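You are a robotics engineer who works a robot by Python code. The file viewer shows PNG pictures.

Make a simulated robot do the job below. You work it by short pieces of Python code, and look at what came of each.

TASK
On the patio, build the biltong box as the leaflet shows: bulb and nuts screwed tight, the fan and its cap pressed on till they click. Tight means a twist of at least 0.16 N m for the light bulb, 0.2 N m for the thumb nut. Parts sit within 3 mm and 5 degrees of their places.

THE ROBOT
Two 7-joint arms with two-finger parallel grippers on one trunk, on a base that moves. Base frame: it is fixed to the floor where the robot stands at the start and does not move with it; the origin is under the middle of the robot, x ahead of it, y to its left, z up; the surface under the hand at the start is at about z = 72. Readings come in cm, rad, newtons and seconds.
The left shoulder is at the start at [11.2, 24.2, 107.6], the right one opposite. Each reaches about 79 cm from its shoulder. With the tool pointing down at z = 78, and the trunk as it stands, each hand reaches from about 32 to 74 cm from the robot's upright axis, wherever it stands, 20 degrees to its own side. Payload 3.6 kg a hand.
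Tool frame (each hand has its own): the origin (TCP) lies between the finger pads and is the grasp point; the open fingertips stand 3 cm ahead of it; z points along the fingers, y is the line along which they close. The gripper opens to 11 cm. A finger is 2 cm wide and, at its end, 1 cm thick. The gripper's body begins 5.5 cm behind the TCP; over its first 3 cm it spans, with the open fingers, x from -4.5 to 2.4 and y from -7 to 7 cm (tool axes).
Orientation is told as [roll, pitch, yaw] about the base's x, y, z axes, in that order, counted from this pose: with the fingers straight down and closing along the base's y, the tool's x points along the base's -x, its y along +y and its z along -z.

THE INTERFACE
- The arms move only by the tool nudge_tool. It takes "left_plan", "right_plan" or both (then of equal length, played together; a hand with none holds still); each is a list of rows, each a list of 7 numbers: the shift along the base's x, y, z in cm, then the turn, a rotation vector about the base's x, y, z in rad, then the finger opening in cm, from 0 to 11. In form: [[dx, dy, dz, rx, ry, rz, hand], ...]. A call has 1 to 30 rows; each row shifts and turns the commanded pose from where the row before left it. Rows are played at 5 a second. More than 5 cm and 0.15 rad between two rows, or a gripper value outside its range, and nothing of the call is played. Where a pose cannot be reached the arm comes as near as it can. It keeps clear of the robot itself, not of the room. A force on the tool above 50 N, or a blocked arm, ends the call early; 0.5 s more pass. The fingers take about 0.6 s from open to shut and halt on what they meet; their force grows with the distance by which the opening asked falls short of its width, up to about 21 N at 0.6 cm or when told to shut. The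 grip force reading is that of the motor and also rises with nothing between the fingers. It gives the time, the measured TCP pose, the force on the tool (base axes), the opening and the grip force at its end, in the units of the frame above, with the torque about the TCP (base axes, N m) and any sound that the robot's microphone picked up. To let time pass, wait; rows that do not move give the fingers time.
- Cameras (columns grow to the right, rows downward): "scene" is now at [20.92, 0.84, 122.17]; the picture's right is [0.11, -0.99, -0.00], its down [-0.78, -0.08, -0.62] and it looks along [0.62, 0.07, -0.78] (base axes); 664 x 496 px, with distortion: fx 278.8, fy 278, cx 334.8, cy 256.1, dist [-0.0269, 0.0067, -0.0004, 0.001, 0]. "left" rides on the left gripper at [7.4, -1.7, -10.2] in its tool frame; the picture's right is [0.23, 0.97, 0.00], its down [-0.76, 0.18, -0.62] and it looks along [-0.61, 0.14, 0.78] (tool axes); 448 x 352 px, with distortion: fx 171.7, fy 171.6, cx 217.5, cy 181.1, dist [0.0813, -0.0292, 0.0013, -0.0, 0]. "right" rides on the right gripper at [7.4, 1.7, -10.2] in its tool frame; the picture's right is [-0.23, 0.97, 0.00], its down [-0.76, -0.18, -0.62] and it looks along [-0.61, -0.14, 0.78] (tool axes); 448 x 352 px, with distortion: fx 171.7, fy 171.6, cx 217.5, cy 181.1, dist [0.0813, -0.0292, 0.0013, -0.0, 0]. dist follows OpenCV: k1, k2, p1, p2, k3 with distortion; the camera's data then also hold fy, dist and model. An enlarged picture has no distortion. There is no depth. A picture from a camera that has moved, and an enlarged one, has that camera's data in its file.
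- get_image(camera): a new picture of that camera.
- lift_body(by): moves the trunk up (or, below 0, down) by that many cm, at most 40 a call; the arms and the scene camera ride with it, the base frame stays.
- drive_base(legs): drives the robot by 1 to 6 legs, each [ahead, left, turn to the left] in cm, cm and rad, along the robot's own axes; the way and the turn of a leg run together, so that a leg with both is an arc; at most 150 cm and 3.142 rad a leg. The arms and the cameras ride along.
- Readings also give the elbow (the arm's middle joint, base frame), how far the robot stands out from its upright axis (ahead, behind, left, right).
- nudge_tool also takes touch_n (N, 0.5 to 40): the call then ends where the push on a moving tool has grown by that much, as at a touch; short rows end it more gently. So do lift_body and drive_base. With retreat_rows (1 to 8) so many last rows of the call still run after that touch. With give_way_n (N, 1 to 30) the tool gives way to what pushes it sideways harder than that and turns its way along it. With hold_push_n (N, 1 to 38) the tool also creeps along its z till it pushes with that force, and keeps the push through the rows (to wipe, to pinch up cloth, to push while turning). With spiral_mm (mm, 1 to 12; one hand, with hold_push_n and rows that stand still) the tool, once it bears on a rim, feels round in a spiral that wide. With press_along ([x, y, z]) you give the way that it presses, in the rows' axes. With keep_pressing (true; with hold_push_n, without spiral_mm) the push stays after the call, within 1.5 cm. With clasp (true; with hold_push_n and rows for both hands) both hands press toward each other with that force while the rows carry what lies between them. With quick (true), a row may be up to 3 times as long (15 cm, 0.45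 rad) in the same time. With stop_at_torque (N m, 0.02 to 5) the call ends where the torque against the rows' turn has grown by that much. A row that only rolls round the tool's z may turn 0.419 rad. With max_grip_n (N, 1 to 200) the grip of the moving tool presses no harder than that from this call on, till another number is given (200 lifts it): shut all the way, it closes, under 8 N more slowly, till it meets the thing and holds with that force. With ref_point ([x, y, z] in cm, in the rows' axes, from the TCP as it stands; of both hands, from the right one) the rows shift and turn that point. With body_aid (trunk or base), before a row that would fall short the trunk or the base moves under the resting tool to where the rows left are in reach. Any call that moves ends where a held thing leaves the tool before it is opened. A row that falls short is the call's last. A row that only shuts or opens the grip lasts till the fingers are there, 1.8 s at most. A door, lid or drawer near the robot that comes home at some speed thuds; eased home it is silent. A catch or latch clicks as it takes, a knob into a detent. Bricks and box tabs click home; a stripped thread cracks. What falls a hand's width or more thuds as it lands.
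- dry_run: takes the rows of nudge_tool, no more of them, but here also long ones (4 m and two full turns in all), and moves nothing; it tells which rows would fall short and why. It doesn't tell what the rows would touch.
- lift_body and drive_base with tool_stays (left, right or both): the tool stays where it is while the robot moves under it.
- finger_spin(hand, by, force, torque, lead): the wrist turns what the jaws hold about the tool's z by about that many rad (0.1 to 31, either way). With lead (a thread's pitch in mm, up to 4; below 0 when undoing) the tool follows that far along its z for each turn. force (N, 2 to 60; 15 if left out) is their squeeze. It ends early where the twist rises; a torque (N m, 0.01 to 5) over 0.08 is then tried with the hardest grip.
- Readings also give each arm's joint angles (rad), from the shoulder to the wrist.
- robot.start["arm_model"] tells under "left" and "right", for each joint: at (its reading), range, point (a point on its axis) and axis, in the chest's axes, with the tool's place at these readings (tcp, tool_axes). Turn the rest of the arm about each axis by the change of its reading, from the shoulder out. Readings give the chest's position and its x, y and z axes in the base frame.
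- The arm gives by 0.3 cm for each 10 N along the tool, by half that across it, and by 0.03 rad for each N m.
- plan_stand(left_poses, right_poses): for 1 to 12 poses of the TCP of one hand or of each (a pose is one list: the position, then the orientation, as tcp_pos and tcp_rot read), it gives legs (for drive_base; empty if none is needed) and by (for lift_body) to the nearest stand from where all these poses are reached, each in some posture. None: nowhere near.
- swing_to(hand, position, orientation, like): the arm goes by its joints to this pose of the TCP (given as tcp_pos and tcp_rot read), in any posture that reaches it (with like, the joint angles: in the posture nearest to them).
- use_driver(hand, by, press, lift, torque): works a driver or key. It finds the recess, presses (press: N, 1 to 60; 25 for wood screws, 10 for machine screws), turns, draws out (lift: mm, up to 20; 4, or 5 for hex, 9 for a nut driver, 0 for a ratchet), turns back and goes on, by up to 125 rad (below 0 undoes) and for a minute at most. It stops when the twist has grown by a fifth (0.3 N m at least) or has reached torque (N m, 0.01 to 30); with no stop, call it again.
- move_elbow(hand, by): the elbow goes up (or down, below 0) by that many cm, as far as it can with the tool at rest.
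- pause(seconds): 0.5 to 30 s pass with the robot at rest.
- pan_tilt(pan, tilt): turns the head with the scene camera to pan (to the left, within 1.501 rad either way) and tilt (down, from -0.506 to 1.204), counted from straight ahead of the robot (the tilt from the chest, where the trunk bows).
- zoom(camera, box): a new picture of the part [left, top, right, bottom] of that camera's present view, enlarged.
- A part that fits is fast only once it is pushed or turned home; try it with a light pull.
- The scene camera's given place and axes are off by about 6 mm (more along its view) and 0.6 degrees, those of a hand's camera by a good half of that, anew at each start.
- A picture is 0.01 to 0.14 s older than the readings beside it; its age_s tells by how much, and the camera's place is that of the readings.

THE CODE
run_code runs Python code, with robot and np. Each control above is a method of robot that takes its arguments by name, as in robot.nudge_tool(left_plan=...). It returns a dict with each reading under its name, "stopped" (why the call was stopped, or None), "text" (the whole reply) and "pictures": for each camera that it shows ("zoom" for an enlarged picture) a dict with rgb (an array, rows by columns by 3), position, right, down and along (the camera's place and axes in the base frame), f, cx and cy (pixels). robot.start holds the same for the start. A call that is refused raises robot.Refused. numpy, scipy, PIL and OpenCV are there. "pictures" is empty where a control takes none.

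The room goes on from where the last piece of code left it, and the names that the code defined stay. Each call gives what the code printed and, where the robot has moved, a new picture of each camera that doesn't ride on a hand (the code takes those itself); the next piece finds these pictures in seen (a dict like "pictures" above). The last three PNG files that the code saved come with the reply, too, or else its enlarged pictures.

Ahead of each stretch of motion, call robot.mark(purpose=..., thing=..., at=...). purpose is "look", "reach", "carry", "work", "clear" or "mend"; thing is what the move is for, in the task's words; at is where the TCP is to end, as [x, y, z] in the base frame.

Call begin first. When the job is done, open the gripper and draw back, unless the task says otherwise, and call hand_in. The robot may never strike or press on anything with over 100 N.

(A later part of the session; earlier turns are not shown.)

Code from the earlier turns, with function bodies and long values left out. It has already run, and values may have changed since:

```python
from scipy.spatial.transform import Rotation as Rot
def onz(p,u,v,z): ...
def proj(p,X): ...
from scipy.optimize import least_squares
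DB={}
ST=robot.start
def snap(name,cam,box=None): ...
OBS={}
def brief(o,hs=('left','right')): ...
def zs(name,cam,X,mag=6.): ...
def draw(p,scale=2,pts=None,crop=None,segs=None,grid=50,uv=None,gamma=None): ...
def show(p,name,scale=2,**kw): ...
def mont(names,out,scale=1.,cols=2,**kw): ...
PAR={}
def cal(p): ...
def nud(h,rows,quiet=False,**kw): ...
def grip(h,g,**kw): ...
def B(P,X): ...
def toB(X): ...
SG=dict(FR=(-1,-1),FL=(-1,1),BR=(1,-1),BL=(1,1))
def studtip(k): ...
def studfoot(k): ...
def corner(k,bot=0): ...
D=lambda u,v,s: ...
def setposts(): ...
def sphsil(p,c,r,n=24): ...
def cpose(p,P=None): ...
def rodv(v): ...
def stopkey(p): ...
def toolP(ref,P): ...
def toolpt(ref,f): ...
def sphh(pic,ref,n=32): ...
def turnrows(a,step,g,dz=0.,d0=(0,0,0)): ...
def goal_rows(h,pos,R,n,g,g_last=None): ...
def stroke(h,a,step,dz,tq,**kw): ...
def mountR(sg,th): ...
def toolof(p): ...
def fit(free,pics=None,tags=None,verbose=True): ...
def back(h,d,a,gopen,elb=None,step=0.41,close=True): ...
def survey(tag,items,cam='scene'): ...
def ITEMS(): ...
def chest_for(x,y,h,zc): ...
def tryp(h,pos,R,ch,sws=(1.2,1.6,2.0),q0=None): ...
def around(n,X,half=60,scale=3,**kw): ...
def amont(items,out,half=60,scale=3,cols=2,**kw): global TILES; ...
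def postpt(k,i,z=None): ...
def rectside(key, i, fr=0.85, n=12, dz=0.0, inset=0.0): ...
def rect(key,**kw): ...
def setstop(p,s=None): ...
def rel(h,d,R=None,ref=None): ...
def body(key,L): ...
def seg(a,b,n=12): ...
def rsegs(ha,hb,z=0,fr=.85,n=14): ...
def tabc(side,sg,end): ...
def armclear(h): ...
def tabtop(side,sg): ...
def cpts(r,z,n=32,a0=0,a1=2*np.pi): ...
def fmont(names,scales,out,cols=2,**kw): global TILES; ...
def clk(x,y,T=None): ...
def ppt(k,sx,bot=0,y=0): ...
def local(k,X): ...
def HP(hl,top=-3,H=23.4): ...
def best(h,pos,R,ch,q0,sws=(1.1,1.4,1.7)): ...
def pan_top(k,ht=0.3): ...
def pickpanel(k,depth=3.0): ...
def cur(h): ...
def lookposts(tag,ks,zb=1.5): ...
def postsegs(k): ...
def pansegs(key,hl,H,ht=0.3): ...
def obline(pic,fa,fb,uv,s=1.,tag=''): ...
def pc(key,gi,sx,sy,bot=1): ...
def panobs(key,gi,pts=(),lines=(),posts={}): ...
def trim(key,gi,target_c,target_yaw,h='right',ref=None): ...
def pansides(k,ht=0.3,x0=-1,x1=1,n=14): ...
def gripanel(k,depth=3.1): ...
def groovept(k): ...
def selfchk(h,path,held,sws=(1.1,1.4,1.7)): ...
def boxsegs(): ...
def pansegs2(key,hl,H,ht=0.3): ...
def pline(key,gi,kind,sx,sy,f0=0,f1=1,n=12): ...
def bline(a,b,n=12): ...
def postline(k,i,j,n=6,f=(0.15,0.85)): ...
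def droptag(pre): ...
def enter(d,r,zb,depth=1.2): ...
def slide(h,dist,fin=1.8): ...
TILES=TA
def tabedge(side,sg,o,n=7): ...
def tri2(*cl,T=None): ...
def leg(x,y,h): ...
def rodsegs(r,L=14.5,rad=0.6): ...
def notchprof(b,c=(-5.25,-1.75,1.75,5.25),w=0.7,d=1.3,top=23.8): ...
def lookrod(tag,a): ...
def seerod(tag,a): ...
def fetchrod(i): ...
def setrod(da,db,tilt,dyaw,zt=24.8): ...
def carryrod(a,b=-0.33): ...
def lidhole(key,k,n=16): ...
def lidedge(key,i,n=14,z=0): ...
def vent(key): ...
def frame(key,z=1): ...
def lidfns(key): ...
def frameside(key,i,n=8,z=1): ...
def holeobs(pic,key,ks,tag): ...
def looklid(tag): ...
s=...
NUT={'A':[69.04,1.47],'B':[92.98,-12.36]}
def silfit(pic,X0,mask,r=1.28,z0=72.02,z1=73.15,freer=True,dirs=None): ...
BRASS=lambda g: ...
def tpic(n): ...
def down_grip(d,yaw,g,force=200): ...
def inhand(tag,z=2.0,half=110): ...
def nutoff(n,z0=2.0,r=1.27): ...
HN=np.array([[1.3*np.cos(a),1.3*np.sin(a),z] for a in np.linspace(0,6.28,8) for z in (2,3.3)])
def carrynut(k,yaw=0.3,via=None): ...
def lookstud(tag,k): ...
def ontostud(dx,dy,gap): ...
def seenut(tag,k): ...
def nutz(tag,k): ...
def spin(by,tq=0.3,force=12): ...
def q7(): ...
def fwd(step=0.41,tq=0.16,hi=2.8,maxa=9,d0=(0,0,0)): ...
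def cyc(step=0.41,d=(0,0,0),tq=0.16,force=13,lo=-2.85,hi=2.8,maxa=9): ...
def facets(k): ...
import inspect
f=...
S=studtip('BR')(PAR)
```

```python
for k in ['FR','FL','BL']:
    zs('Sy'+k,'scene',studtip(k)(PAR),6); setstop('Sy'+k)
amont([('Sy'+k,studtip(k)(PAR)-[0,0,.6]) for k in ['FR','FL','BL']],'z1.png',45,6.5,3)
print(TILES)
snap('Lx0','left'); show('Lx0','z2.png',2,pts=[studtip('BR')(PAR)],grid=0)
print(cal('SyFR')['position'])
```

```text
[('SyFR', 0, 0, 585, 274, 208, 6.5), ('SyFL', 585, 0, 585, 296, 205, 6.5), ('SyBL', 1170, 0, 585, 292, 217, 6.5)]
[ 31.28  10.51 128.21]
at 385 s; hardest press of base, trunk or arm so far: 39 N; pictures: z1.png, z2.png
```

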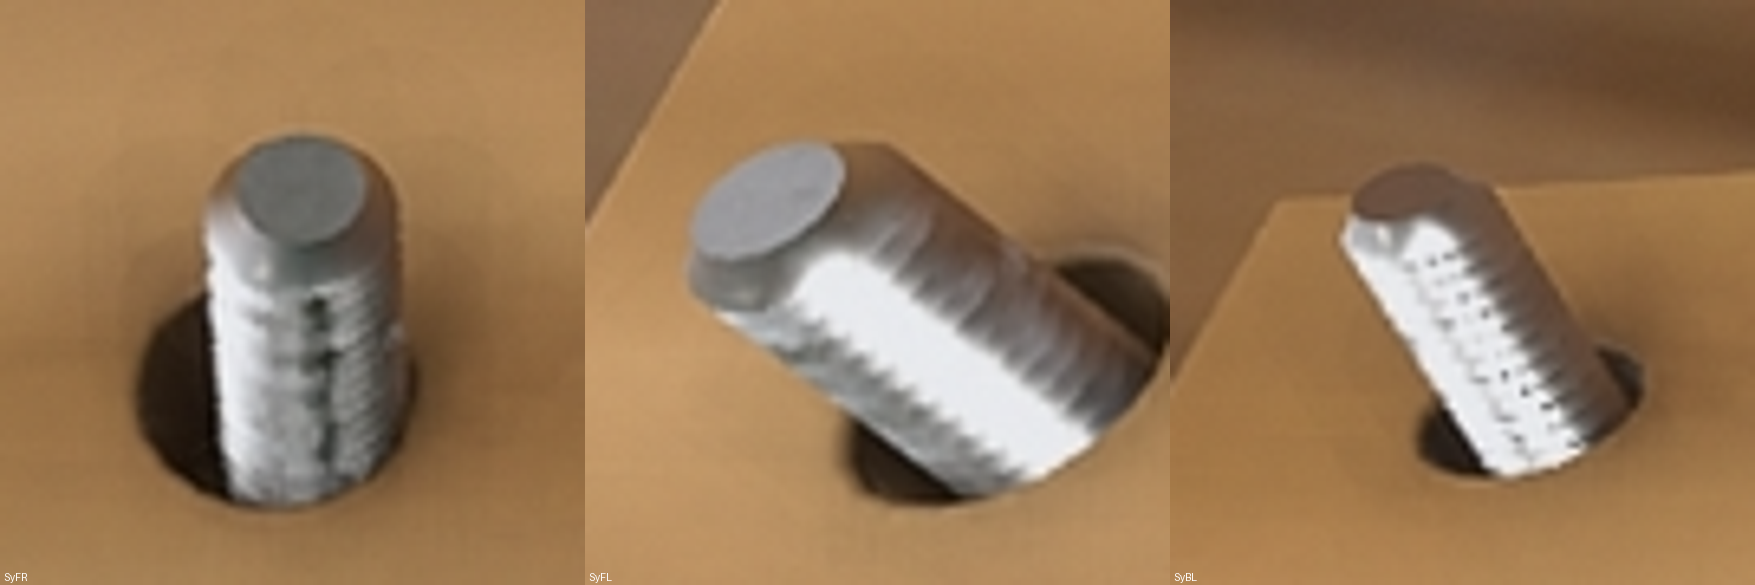

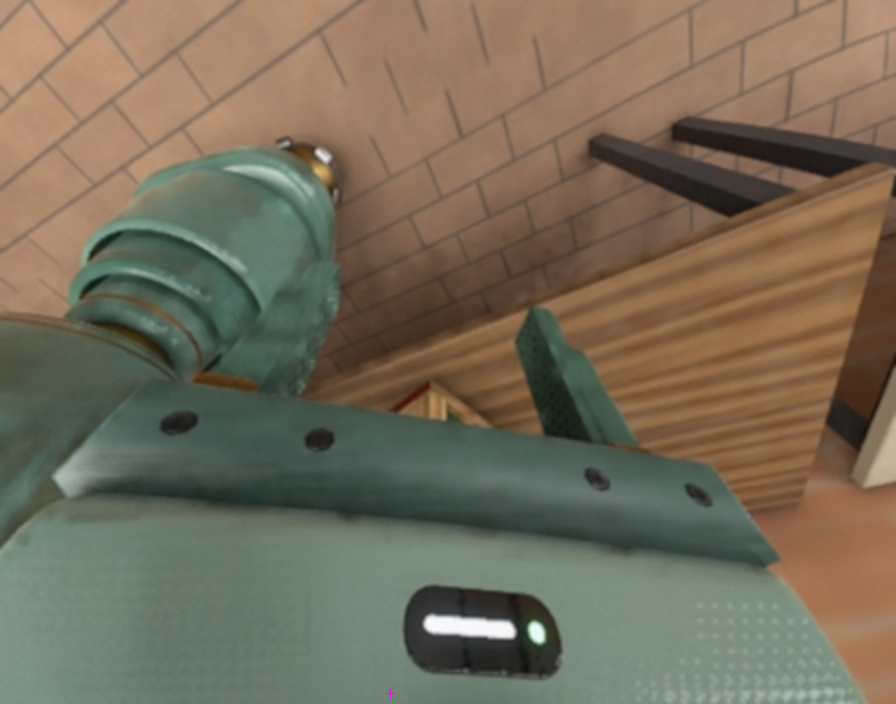

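```python
def t2p(i,xy):
    n,x0,y0,T,u0,v0,s=TL[i]; xy=np.array(xy,float).reshape(-1,2)
    return np.c_[(xy[:,0]-x0+.5)/s-.5+u0,(xy[:,1]-y0+.5)/s-.5+v0]
TL=list(TILES)
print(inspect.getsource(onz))
obs={'FR':([(300,189)],[(137,395),(165,320),(205,290),(165,463),(230,502),(280,508),(350,490),(400,440),(418,380)]),
'FL':([(768,201)],[(852,430),(858,470),(890,497),(940,503),(1000,492),(1090,445),(1150,370),(1165,320),(1145,275),(1100,256),(1055,263)]),
'BL':([(1405,193)],[(1420,440),(1440,402),(1440,468),(1490,477),(1540,472),(1585,448),(1630,410),(1643,378),(1625,353),(1598,348)])}
def bp(p,uv,z): return np.array([np.ravel(onz(p,u,z)) for u in uv])
tips={}
for i,k in enumerate(obs):
    tips[k]=bp(cal('Sy'+k),t2p(i,obs[k][0]),100.89)[0]; print(k,tips[k],studtip(k)(PAR))
def f(x):
    r=[]
    for i,k in enumerate(obs):
        P=bp(cal('Sy'+k),t2p(i,obs[k][1]),100.89-x[0])
        d=tips[k][:2]-[58.03,25.83]; c=tips[k][:2]+x[1:3]+x[3]*np.array([-d[1],d[0]])
        r+=list(np.linalg.norm(P[:,:2]-c,axis=1)-x[4])
    return np.array(r)
s=least_squares(f,[1.1,0,0,0,.4]); print(s.x.tolist(),np.abs(s.fun).max()); J=s.jac; print(np.sqrt(np.diag(np.linalg.inv(J.T@J)))*0.01*3)
```

```text
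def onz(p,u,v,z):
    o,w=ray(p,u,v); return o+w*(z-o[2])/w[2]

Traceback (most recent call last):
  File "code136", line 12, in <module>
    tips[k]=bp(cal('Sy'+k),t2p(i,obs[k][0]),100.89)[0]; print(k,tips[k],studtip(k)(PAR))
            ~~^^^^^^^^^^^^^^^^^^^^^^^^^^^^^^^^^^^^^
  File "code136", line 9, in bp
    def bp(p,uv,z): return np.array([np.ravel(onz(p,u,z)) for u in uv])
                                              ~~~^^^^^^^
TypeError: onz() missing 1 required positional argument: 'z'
at 385 s; hardest press of base, trunk or arm so far: 39 N; pictures: none, as the robot has not moved
```

```python
def bp(p,uv,z): return np.array([np.ravel(onz(p,u[0],u[1],z)) for u in uv])
tips={}
for i,k in enumerate(obs):
    tips[k]=bp(cal('Sy'+k),t2p(i,obs[k][0]),100.89)[0]; print(k,tips[k],studtip(k)(PAR))
def f(x):
    r=[]
    for i,k in enumerate(obs):
        P=bp(cal('Sy'+k),t2p(i,obs[k][1]),100.89-x[0])
        d=tips[k][:2]-[58.03,25.83]; c=tips[k][:2]+x[1:3]+x[3]*np.array([-d[1],d[0]])
        r+=list(np.linalg.norm(P[:,:2]-c,axis=1)-x[4])
    return np.array(r)
s=least_squares(f,[1.1,0,0,0,.4]); print(s.x.tolist(),np.abs(s.fun).max()); J=s.jac; print((np.sqrt(np.diag(np.linalg.inv(J.T@J)))*0.01*3).tolist())
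amont([('Rx1',studtip('BR')(PAR)),('Sx1',studtip('BR')(PAR))],'z1.png',100,4.3,2); print(TILES)
```

```text
FR [ 49.82  11.62 100.89] [ 49.83  11.65 100.89]
FL [ 47.45  38.28 100.89] [ 47.47  38.34 100.89]
BL [ 66.15  39.91 100.89] [ 66.23  40.   100.89]
[1.2077631893690526, 0.07334544947323761, 0.11091210919070935, -2.340709520488768e-05, 0.428543787785517] 0.025844111812070303
[0.014867963941377757, 0.013189368299101861, 0.012526902048061013, 0.00054189668523366, 0.005764597769608864]
[('Rx1', 0, 0, 860, 148, 100, 4.3), ('Sx1', 860, 0, 860, 221, 146, 4.3)]
at 385 s; hardest press of base, trunk or arm so far: 39 N; pictures: z1.png
```

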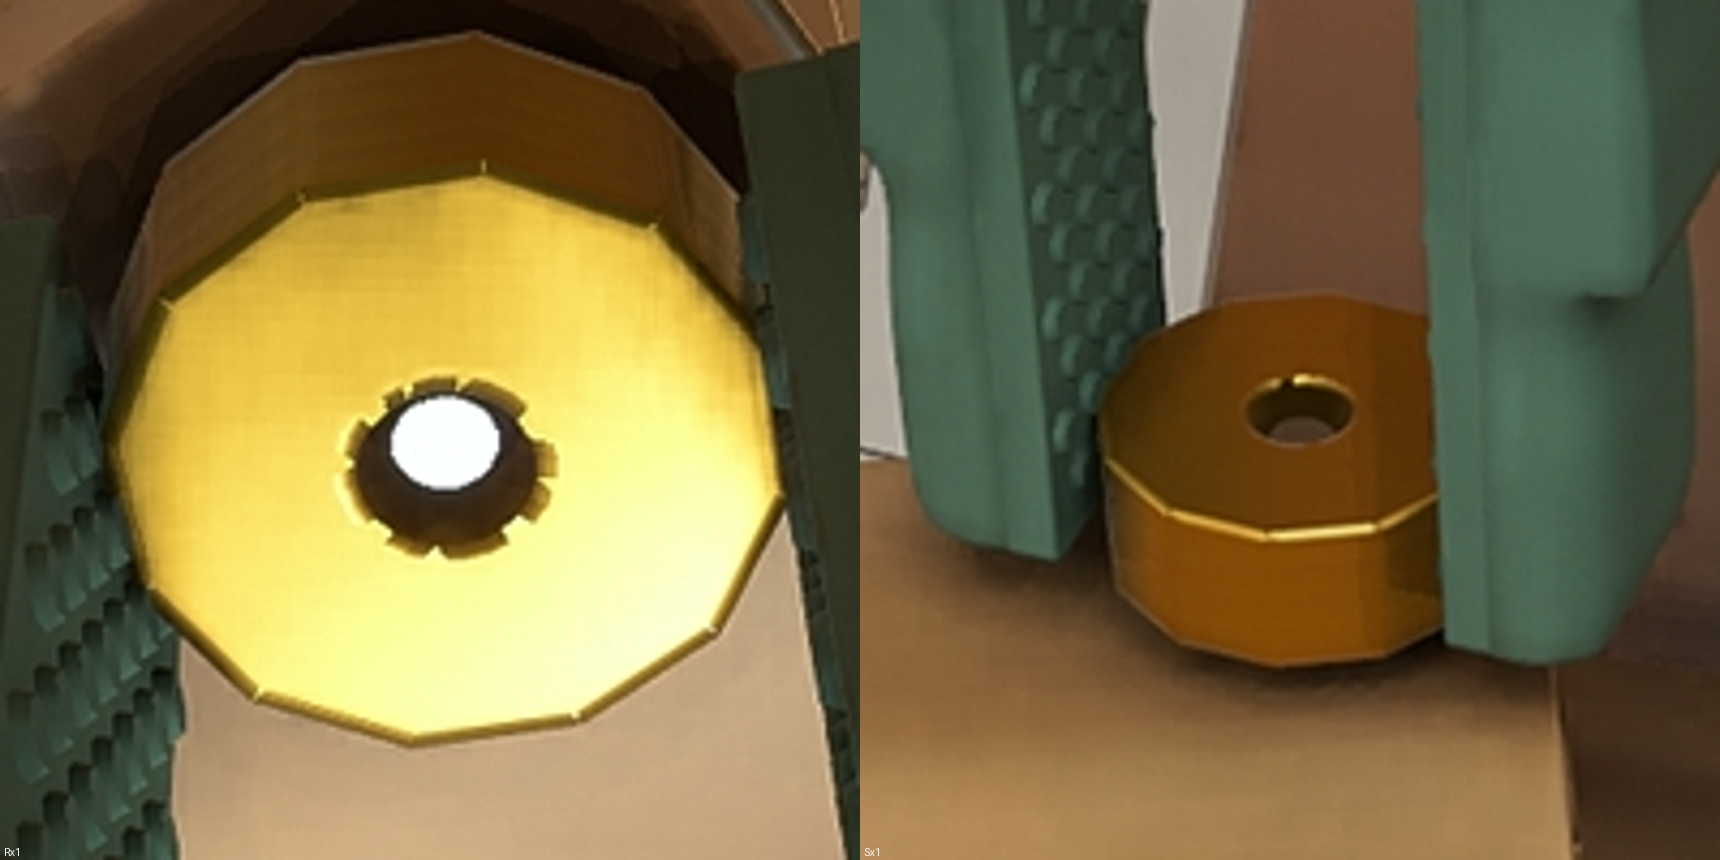

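```python
TL=list(TILES)
topR=[(484,172),(655,226),None,(783,494),(717,632),(580,720),(413,744),(256,698),(148,590),(108,445),(164,301),(302,198)]
botR={0:(478,33),1:(641,88),10:(166,160),11:(299,63)}
tipR=(445,442)
pR=cal('Rx1'); pS=cal('Sx1'); S=studtip('BR')(PAR)
def nutpts(x,z): 
    a=x[3]-np.arange(12)*np.pi/6*x[7]
    return np.c_[x[0]+x[4]*np.cos(a),x[1]+x[4]*np.sin(a),np.full(12,z)]
best_=None
for sg in(1,-1):
  for a0 in np.arange(0,6.3,0.5):
    def f(y):
        x=[y[0],y[1],y[2],y[3],1.3,0,0,sg]; Rt=Rot.from_rotvec([y[6],y[7],0]).as_matrix(); c=np.array([y[0],y[1],y[2]])
        T=(nutpts(x,y[2])-c)@Rt.T+c; Bt=(nutpts(x,y[2]-y[4])-c)@Rt.T+c; r=[]
        for i,u in enumerate(topR):
            if u: r+=list(proj(pR,T[i])[0]-t2p(0,u)[0])
        for i,u in botR.items(): r+=list(proj(pR,Bt[i])[0]-t2p(0,u)[0])
        r+=list(proj(pR,c+Rt@[0,0,-y[5]])[0]-t2p(0,tipR)[0])
        return np.array(r)
    s=least_squares(f,[S[0],S[1],S[2]+.15,a0,1.1,.15,0,0])
    if best_ is None or s.cost<best_.cost: best_=s
print(np.round(best_.x,3).tolist(),np.sqrt((best_.fun**2).mean()))
# scene camera
print('hole centre scene', [bp(pS,t2p(1,(1301,412)),z)[0] for z in (100.9,101.1)], S)
a=bp(pS,t2p(1,(1268,538)),101.06)[0]; 
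for h in(.9,1.0,1.1,1.2): print(h,(proj(pS,a-[0,0,h])[0]-[221,146]+.5)*4.3+[860,0])
```

```text
[68.307, 13.419, 100.673, -0.642, 1.07, 0.212, -0.0, -0.011] 0.49586786771257135
hole centre scene [array([ 68.78,  13.28, 100.9 ]), array([ 68.51,  13.26, 101.1 ])] [ 68.59  13.31 100.89]
0.9 [1275.96  655.53]
1.0 [1276.78  668.32]
1.1 [1277.59  681.06]
1.2 [1278.4   693.76]
at 385 s; hardest press of base, trunk or arm so far: 39 N; pictures: none, as the robot has not moved
```

```python
print(list(DB.keys()))
```

```text
['S0', 'S0a', 'S0b', 'S0c', 'L0', 'R0', 'L0a', 'R0a', 'R0b', 'S0bulb', 'S0hand', 'R0bulb', 'L0bulb', 'L1', 'S1leaf', 'L1bulb', 'L1sock', 'S1hand', 'R1hand', 'S1st3', 'L1fa', 'L1fb', 'R1fa', 'R1fb', 'S1rh', 'L2bulb', 'S2leaf', 'S2l1', 'S2l2', 'S2l3', 'S2arm', 'L3sock', 'S3sock', 'L3', 'R3sock', 'L4sock', 'S4sock', 'R4sock', 'S5sock', 'L5', 'S6sock', 'L6sock', 'S7sock', 'L7sock', 'S8sock', 'L8sock', 'S9tray', 'S9tabs', 'S9guard', 'L9tabs', 'L10', 'L10a', 'R10', 'S10', 'S11', 'S11FR', 'S11FL', 'S11BR', 'S11BL', 'S11tray', 'S11guard', 'S11rods', 'S11lid', 'S11far', 'S11nutB', 'S11rackN', 'S11rackF', 'S11base', 'L11', 'L11FR', 'L11FL', 'L11BR', 'L11BL', 'L11tray', 'L11guard', 'L11rods', 'L11lid', 'L11far', 'L11nutB', 'L11base', 'R11', 'R11FR', 'R11FL', 'R11BR', 'R11guard', 'R11rods', 'R11lid', 'R11far', 'R11nutB', 'R11rackN', 'R11rackF', 'R11base', 'S12', 'S12FR', 'S12FL', 'S12BR', 'S12BL', 'S12tray', 'S12guard', 'S12rods', 'S12lid', 'S12far', 'S12nutB', 'S12rackF', 'S12base', 'L12', 'L12BL', 'L12tray', 'L12rods', 'L12nutB', 'R12', 'R12FL', 'R12BR', 'R12tray', 'R12guard', 'R12rods', 'R12lid', 'R12far', 'R12nutB', 'R12rackN', 'R12rackF', 'R12base', 'L13tray', 'R13guard', 'L14tray', 'R14guard', 'L15', 'L15tray', 'S15tray', 'S15tabs', 'L15tabs', 'S16tray', 'L16tray',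 'S17tray', 'L17tray', 'S18g', 'R18g', 'L18g', 'S19g', 'R19g', 'R20g', 'R20', 'R21g', 'S22FL', 'R22FL', 'L22FL', 'S22BL', 'R22BL', 'L22BL', 'S23FL', 'R23FL', 'L23FL', 'S23BL', 'R23BL', 'L23BL', 'R24g', 'S24FL', 'S24BL', 'S25FR', 'R25FR', 'L25FR', 'S25BR', 'R25BR', 'L25BR', 'S26FR', 'R26FR', 'L26FR', 'S26BR', 'R26BR', 'L26BR', 'S27BL', 'L27BL', 'S27BR', 'R27BR', 'L27BR', 'R27e', 'S27top', 'R29g', 'S30FL', 'L30FL', 'S30FR', 'R30FR', 'L30FR', 'R30e', 'S30top', 'S31FL', 'L31FL', 'S31FR', 'R31FR', 'L31FR', 'S32', 'S32lid', 'S32clip', 'S32far', 'S32nutC', 'S32nutB', 'S32nutA', 'S32rods', 'S32cap', 'S32FL', 'S32FR', 'S32BL', 'S32BR', 'S32pL', 'S32pR', 'R32', 'R32lid', 'R32clip', 'R32far', 'R32nutC', 'R32nutB', 'R32nutA', 'R32rods', 'R32cap', 'R32FR', 'R32BL', 'R32BR', 'R32pL', 'R32pR', 'R33rods', 'S34pL', 'S35l', 'S35r', 'R35r', 'S36l', 'S36r', 'S37l', 'S37r', 'S38l', 'S38r', 'R38r', 'S39l', 'S39r', 'S40l', 'S40r', 'R40r', 'S41l', 'S41r', 'S42l', 'S42r', 'R42r', 'S43l', 'S43r', 'S43lid', 'S43clip', 'R44lid', 'R44', 'S44', 'S44FL', 'S44FR', 'S44BL', 'S44BR', 'S44pL', 'S44pR', 'R45lid', 'R46lid', 'S46lid', 'S47FR', 'S47FL', 'S47BR', 'S47BL', 'R47lid', 'R47', 'S48FR', 'S48FL', 'S48BR', 'S48BL', 'R49n', 'S49n', 'S49', 'S49FR', 'S49FL', 'S49BR', 'S49BL', 'R50n', 'R51', 'S51', 'R52', 'S52', 'S52z', 'S53z', 'S54z', 'S55z', 'R56', 'R57', 'S57', 'Sx1', 'Rx1', 'Rx0', 'Sx0', 'Sx2', 'SyFR', 'SyFL', 'SyBL', 'Lx0']
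at 385 s; hardest press of base, trunk or arm so far: 39 N; pictures: none, as the robot has not moved
```

```python
mont(['R49n','S49n','R50n','R51','S51','S52'],'z1.png',1.0,cols=3,grid=0)
snap('Rx2','right',[0,0,75,59]); snap('Rx3','right',[45,0,135,70])
snap('Sx3','scene',[250,150,360,232])
mont(['Rx2','Rx3','Sx3','S32nutC'],'z2.png',1.3,cols=2,grid=0)
mont(['S2l1','S2l2','S2l3','S2leaf'],'z3.png',1.3,cols=2,grid=0)
```

```text
at 385 s; hardest press of base, trunk or arm so far: 39 N; pictures: z1.png, z2.png, z3.png
```

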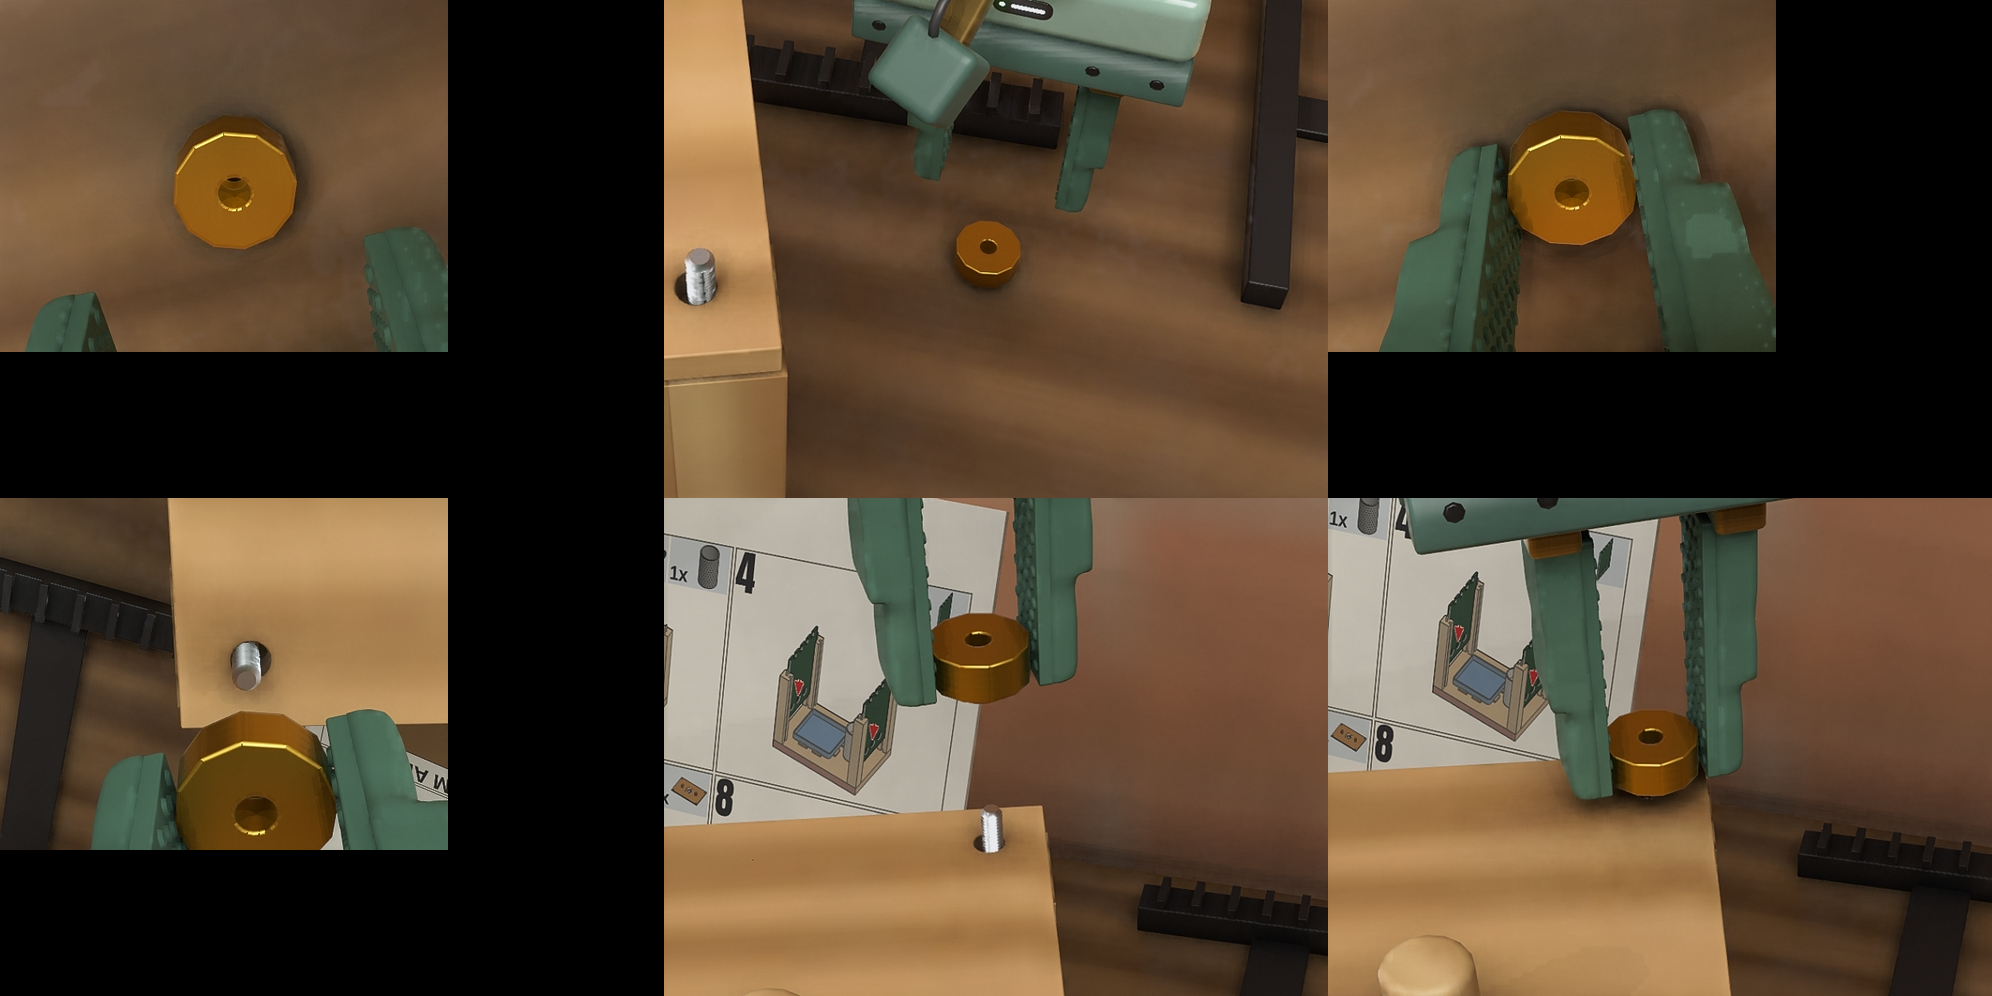

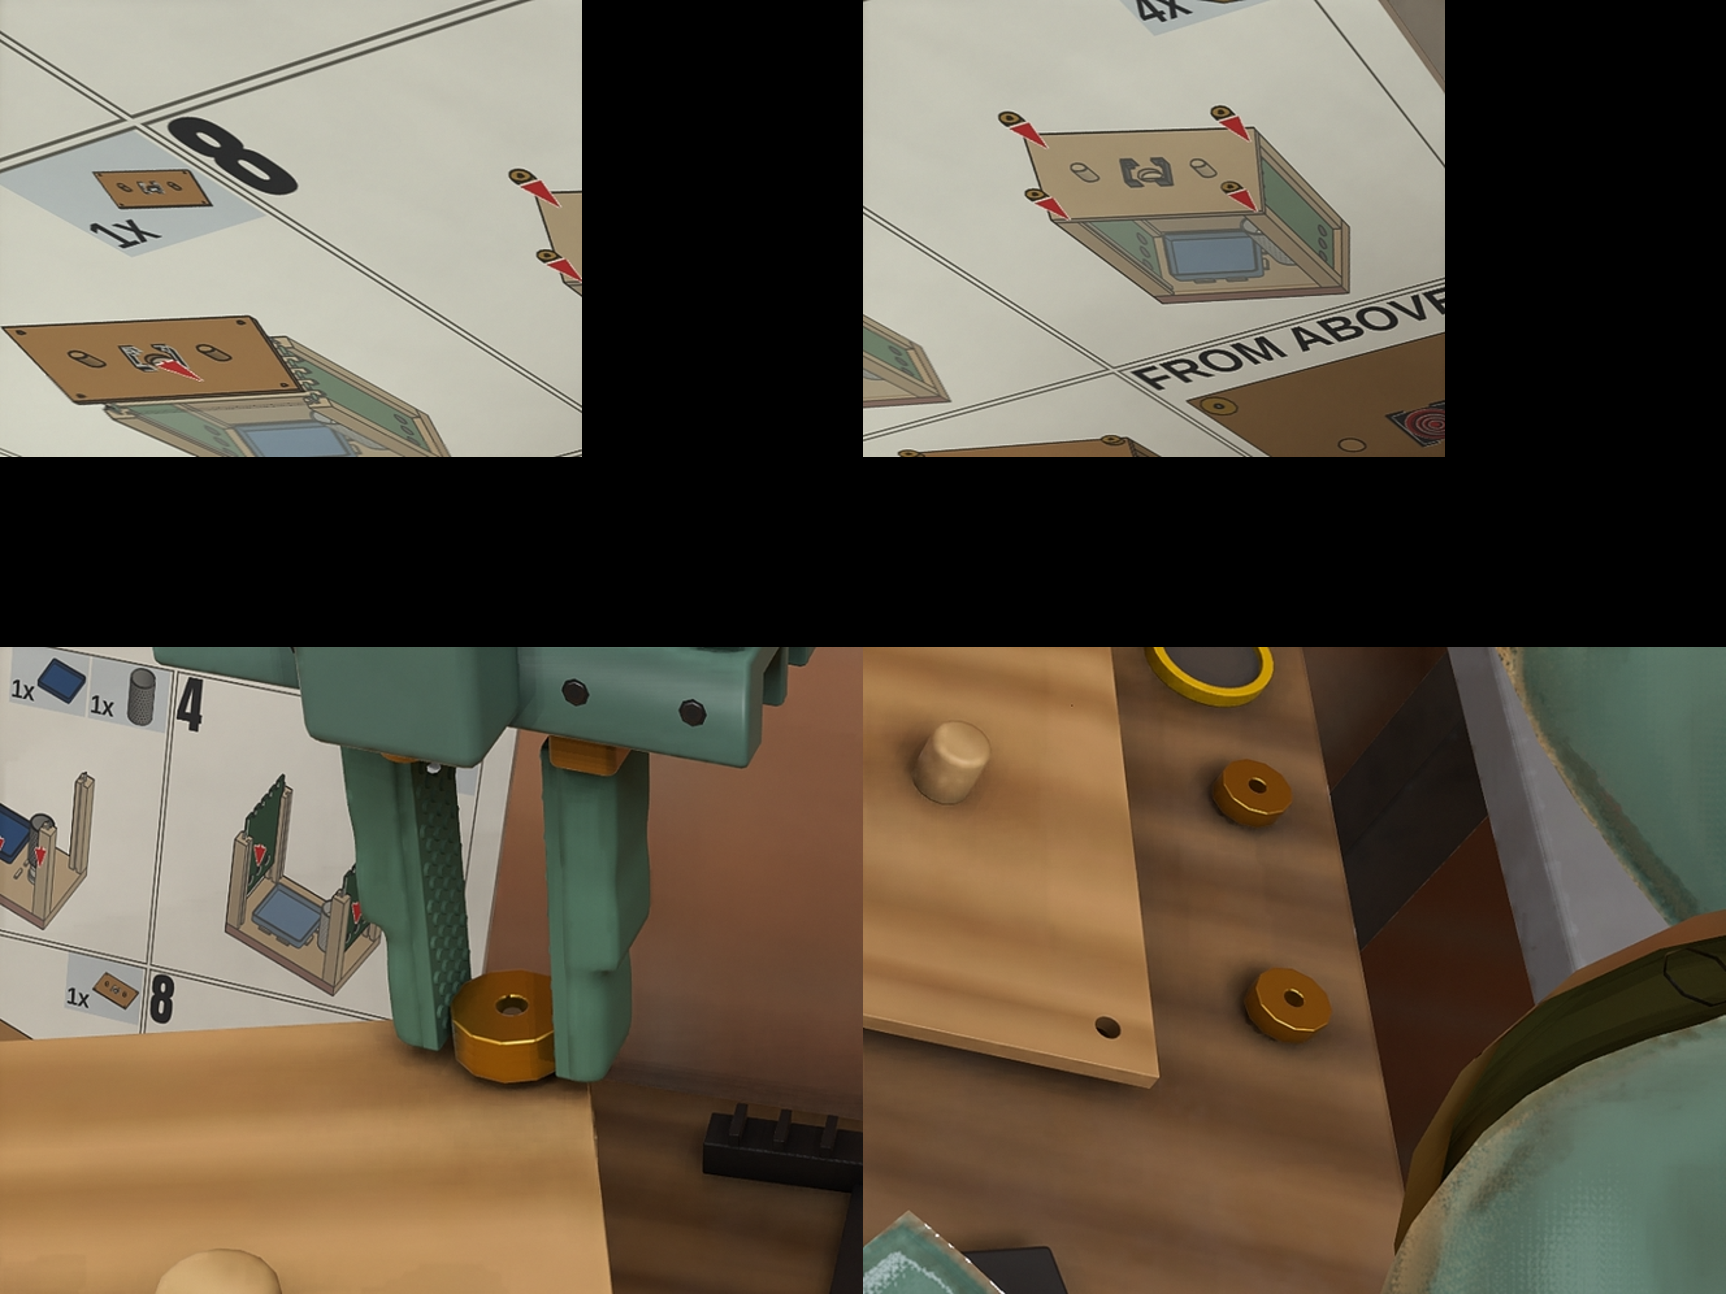

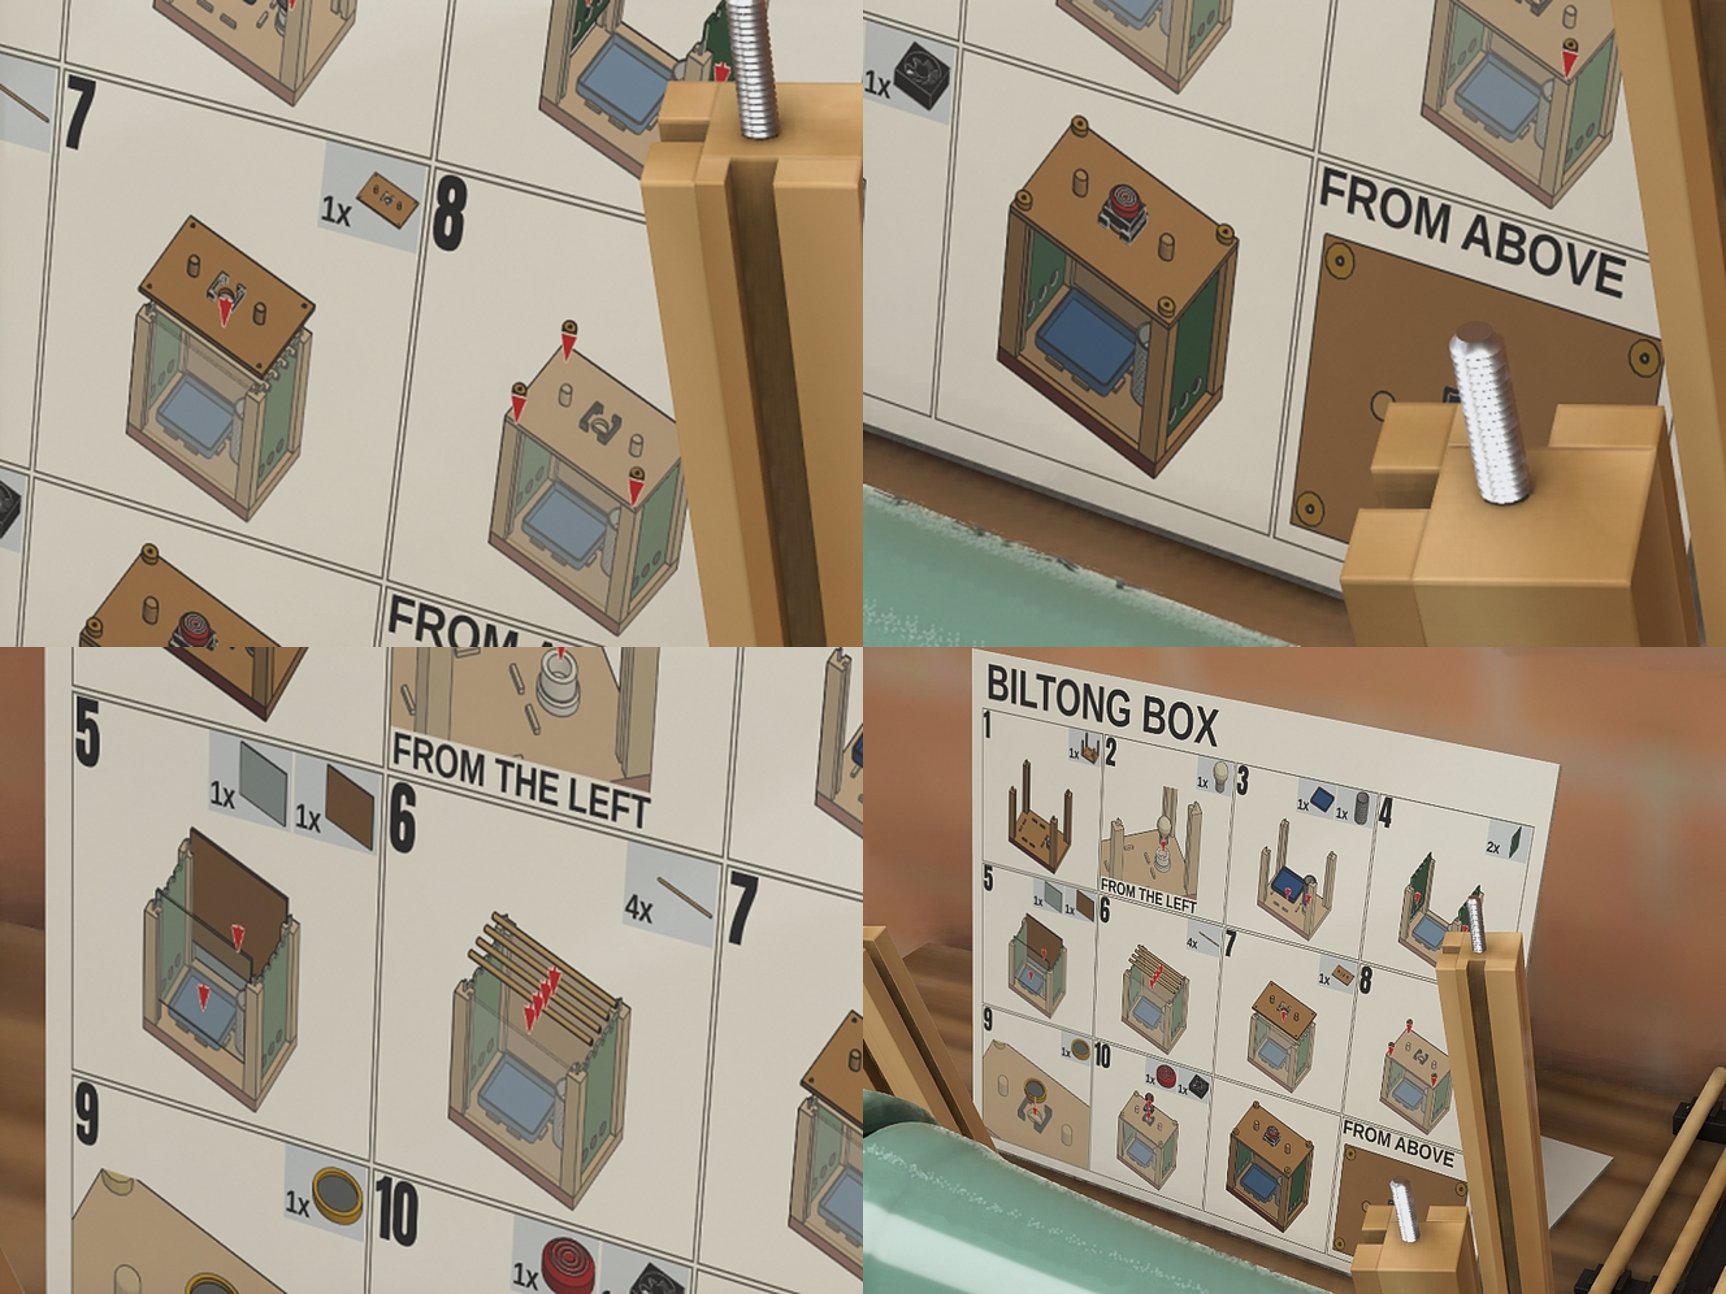

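```python
S=studtip('BR')(PAR)
names=['S51','S52','S52z','S53z','S54z','S55z','S57','Sx1']
for n in names:
    s_=DB[n]['st']; print(n,s_.get('clock'),s_['right_tcp_pos'],s_['right_tcp_rot'],s_['right_finger_gap'],s_['right_ft_torque'],s_['right_wrist_force'],DB[n]['position'])
amont([(n,S+[0,0,-.2]) for n in names],'z1.png',70,3.2,4)
amont([(n,S+[0,0,-.2]) for n in ['R52','R56','R57','Rx1']],'z2.png',130,1.8,4)
print([k for k in ST])
```

```text
S51 299.2 [68.74, 13.34, 107.96] [0.006, 0.005, 0.293] 2.5 [-0.01, 0.01, 0.02] [-0.7, 0.4, -0.2] [ 31.57  10.6  128.39]
S52 302.4 [68.76, 13.25, 103.44] [0.003, -0.006, 0.295] 2.5 [0.05, -0.07, 0.02] [1.6, 2.9, -1.2] [ 31.62  10.64 128.38]
S52z 302.4 [68.76, 13.25, 103.44] [0.003, -0.006, 0.295] 2.5 [0.05, -0.07, 0.02] [1.6, 2.9, -1.2] [ 31.62  10.64 128.38]
S53z 305.8 [68.64, 13.31, 103.4] [-0.002, -0.004, 1.28] 2.54 [0.03, 0.01, 0.02] [0.0, 1.9, 1.5] [ 31.61  10.65 128.31]
S54z 369.2 [68.66, 13.23, 103.2] [-0.004, 0.01, 0.929] 3.95 [0.0, 0.01, 0.01] [-0.7, 0.7, -0.4] [ 31.62  10.62 128.31]
S55z 375.7 [68.62, 13.29, 103.38] [0.001, 0.009, -1.287] 2.39 [0.02, 0.02, 0.06] [2.8, -1.2, -0.4] [ 31.66  10.63 128.3 ]
S57 385.0 [68.56, 13.27, 103.25] [-0.001, 0.01, 2.813] 2.44 [0.03, -0.04, 0.0] [0.6, 1.7, -0.1] [ 31.65  10.65 128.3 ]
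Sx1 385.0 [68.56, 13.27, 103.25] [-0.001, 0.01, 2.813] 2.44 [0.03, -0.04, 0.0] [0.6, 1.7, -0.1] [ 31.65  10.65 128.3 ]
['stopped', 'text', 'clock', 'left_tcp_pos', 'left_tcp_rot', 'left_wrist_force', 'left_ft_torque', 'left_finger_gap', 'left_grasp_force', 'left_joint angles', 'left_elbow', 'right_tcp_pos', 'right_tcp_rot', 'right_wrist_force', 'right_ft_torque', 'right_finger_gap', 'right_grasp_force', 'right_joint angles', 'right_elbow', "right joints allow a turn about the tool's z of", 'trunk travel left (down, up)', 'robot x, y, heading', 'stands out', 'chest position', 'chest axes', 'head pan, tilt', 'hardest press of base, trunk or arm so far', 'stops so far', 'pictures']
at 385 s; hardest press of base, trunk or arm so far: 39 N; pictures: z1.png, z2.png
```

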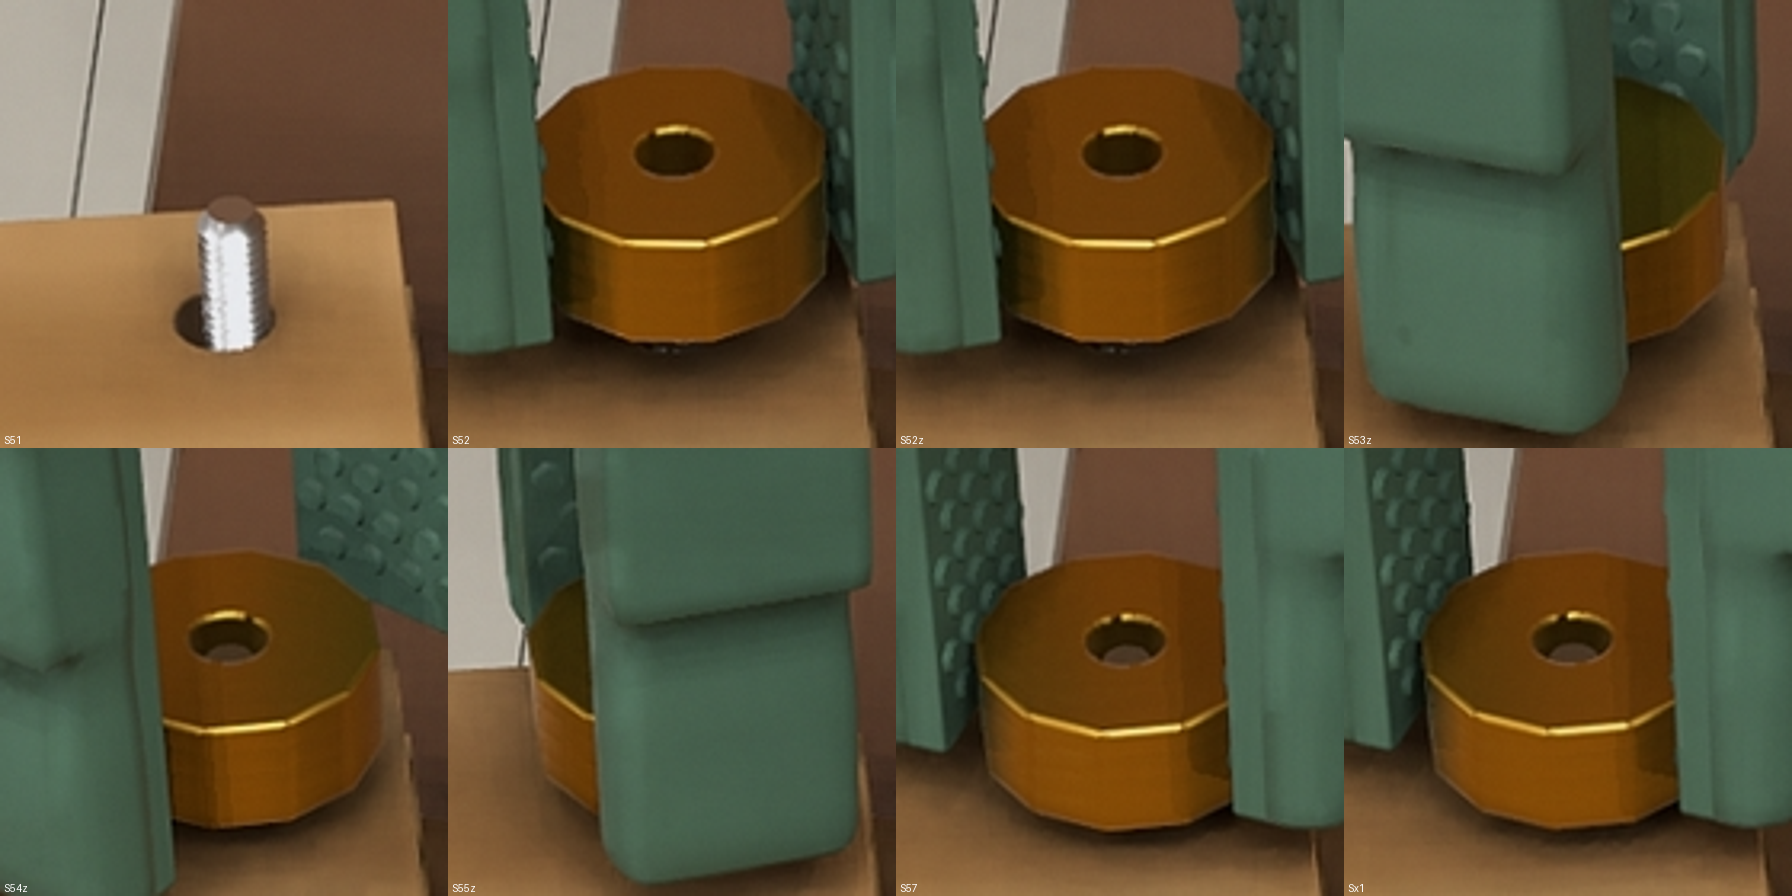

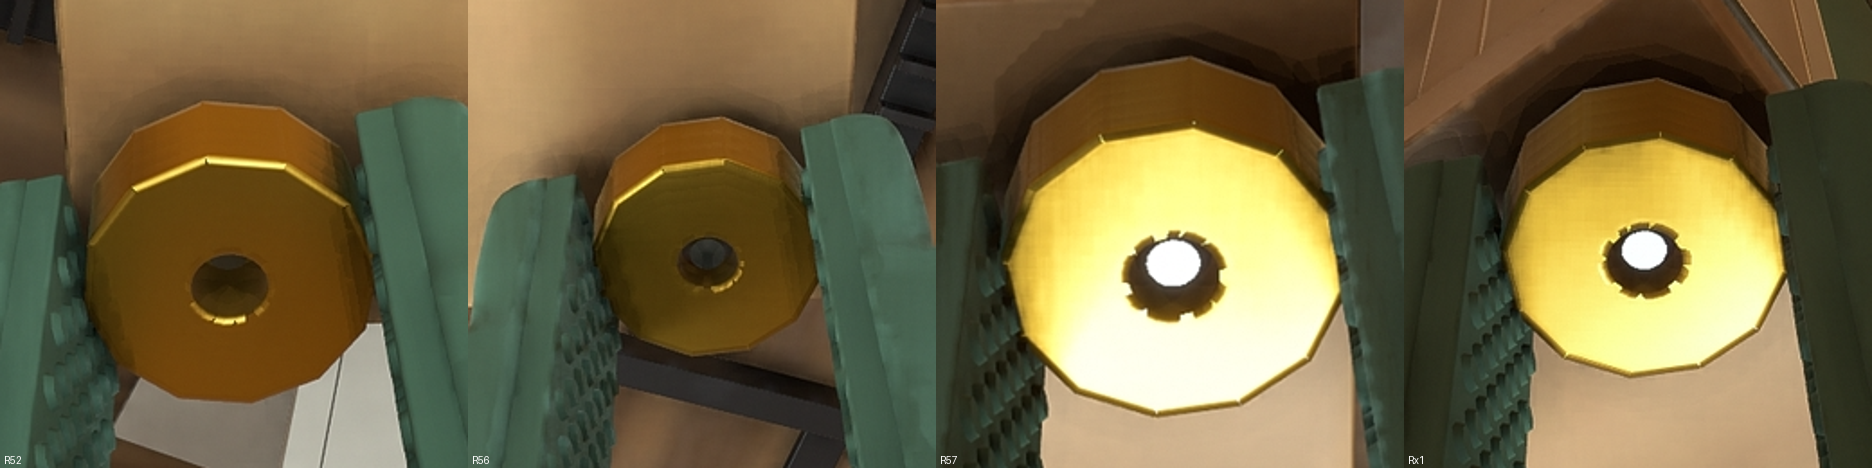

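```python
zs('S60C','scene',[64,-39,72.6],6); zs('S60D','scene',[75.5,-41.5,72.6],6); zs('S60B','scene',[93,-12.4,72.6],6); zs('S60fan','scene',[87,-36,73],6); zs('S60cap','scene',[49.05,2.97,73],6)
for n in ['S60C','S60D','S60B','S60fan','S60cap']: setstop(n)
mont(['S60C','S60D','S60B','S60fan','S60cap'],'z1.png',1.0,cols=3,grid=0)
for n,X in [('S60C',[64,-39]),('S60D',[72.8,-41]),('S60B',[93,-12.4])]:
    try: silfit(n,X,BRASS,z1=73.05,freer=False)
    except Exception as e: print(n,e)
print(NUT); print(OBS.keys() if hasattr(OBS,'keys') else OBS); print(HN)
```

```text
S60C centre [ 63.77 -39.35   1.28] rms 0.56
S60D centre [ 73.05 -41.64   1.28] rms 0.6
S60B centre [ 93.15 -12.59   1.28] rms 0.9
{'A': [69.04, 1.47], 'B': [92.98, -12.36]}
dict_keys(['FR', 'FL', 'BR', 'BL', 'FRs', 'FLs', 'BRs', 'BLs', 'leaf', 'lid', 'knob1', 'knob-1', 'frame'])
[[ 1.3   0.    2.  ]
 [ 1.3   0.    3.3 ]
 [ 0.81  1.02  2.  ]
 [ 0.81  1.02  3.3 ]
 [-0.29  1.27  2.  ]
 [-0.29  1.27  3.3 ]
 [-1.17  0.57  2.  ]
 [-1.17  0.57  3.3 ]
 [-1.17 -0.56  2.  ]
 [-1.17 -0.56  3.3 ]
 [-0.29 -1.27  2.  ]
 [-0.29 -1.27  3.3 ]
 [ 0.81 -1.02  2.  ]
 [ 0.81 -1.02  3.3 ]
 [ 1.3  -0.    2.  ]
 [ 1.3  -0.    3.3 ]]
at 385 s; hardest press of base, trunk or arm so far: 39 N; pictures: z1.png
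```

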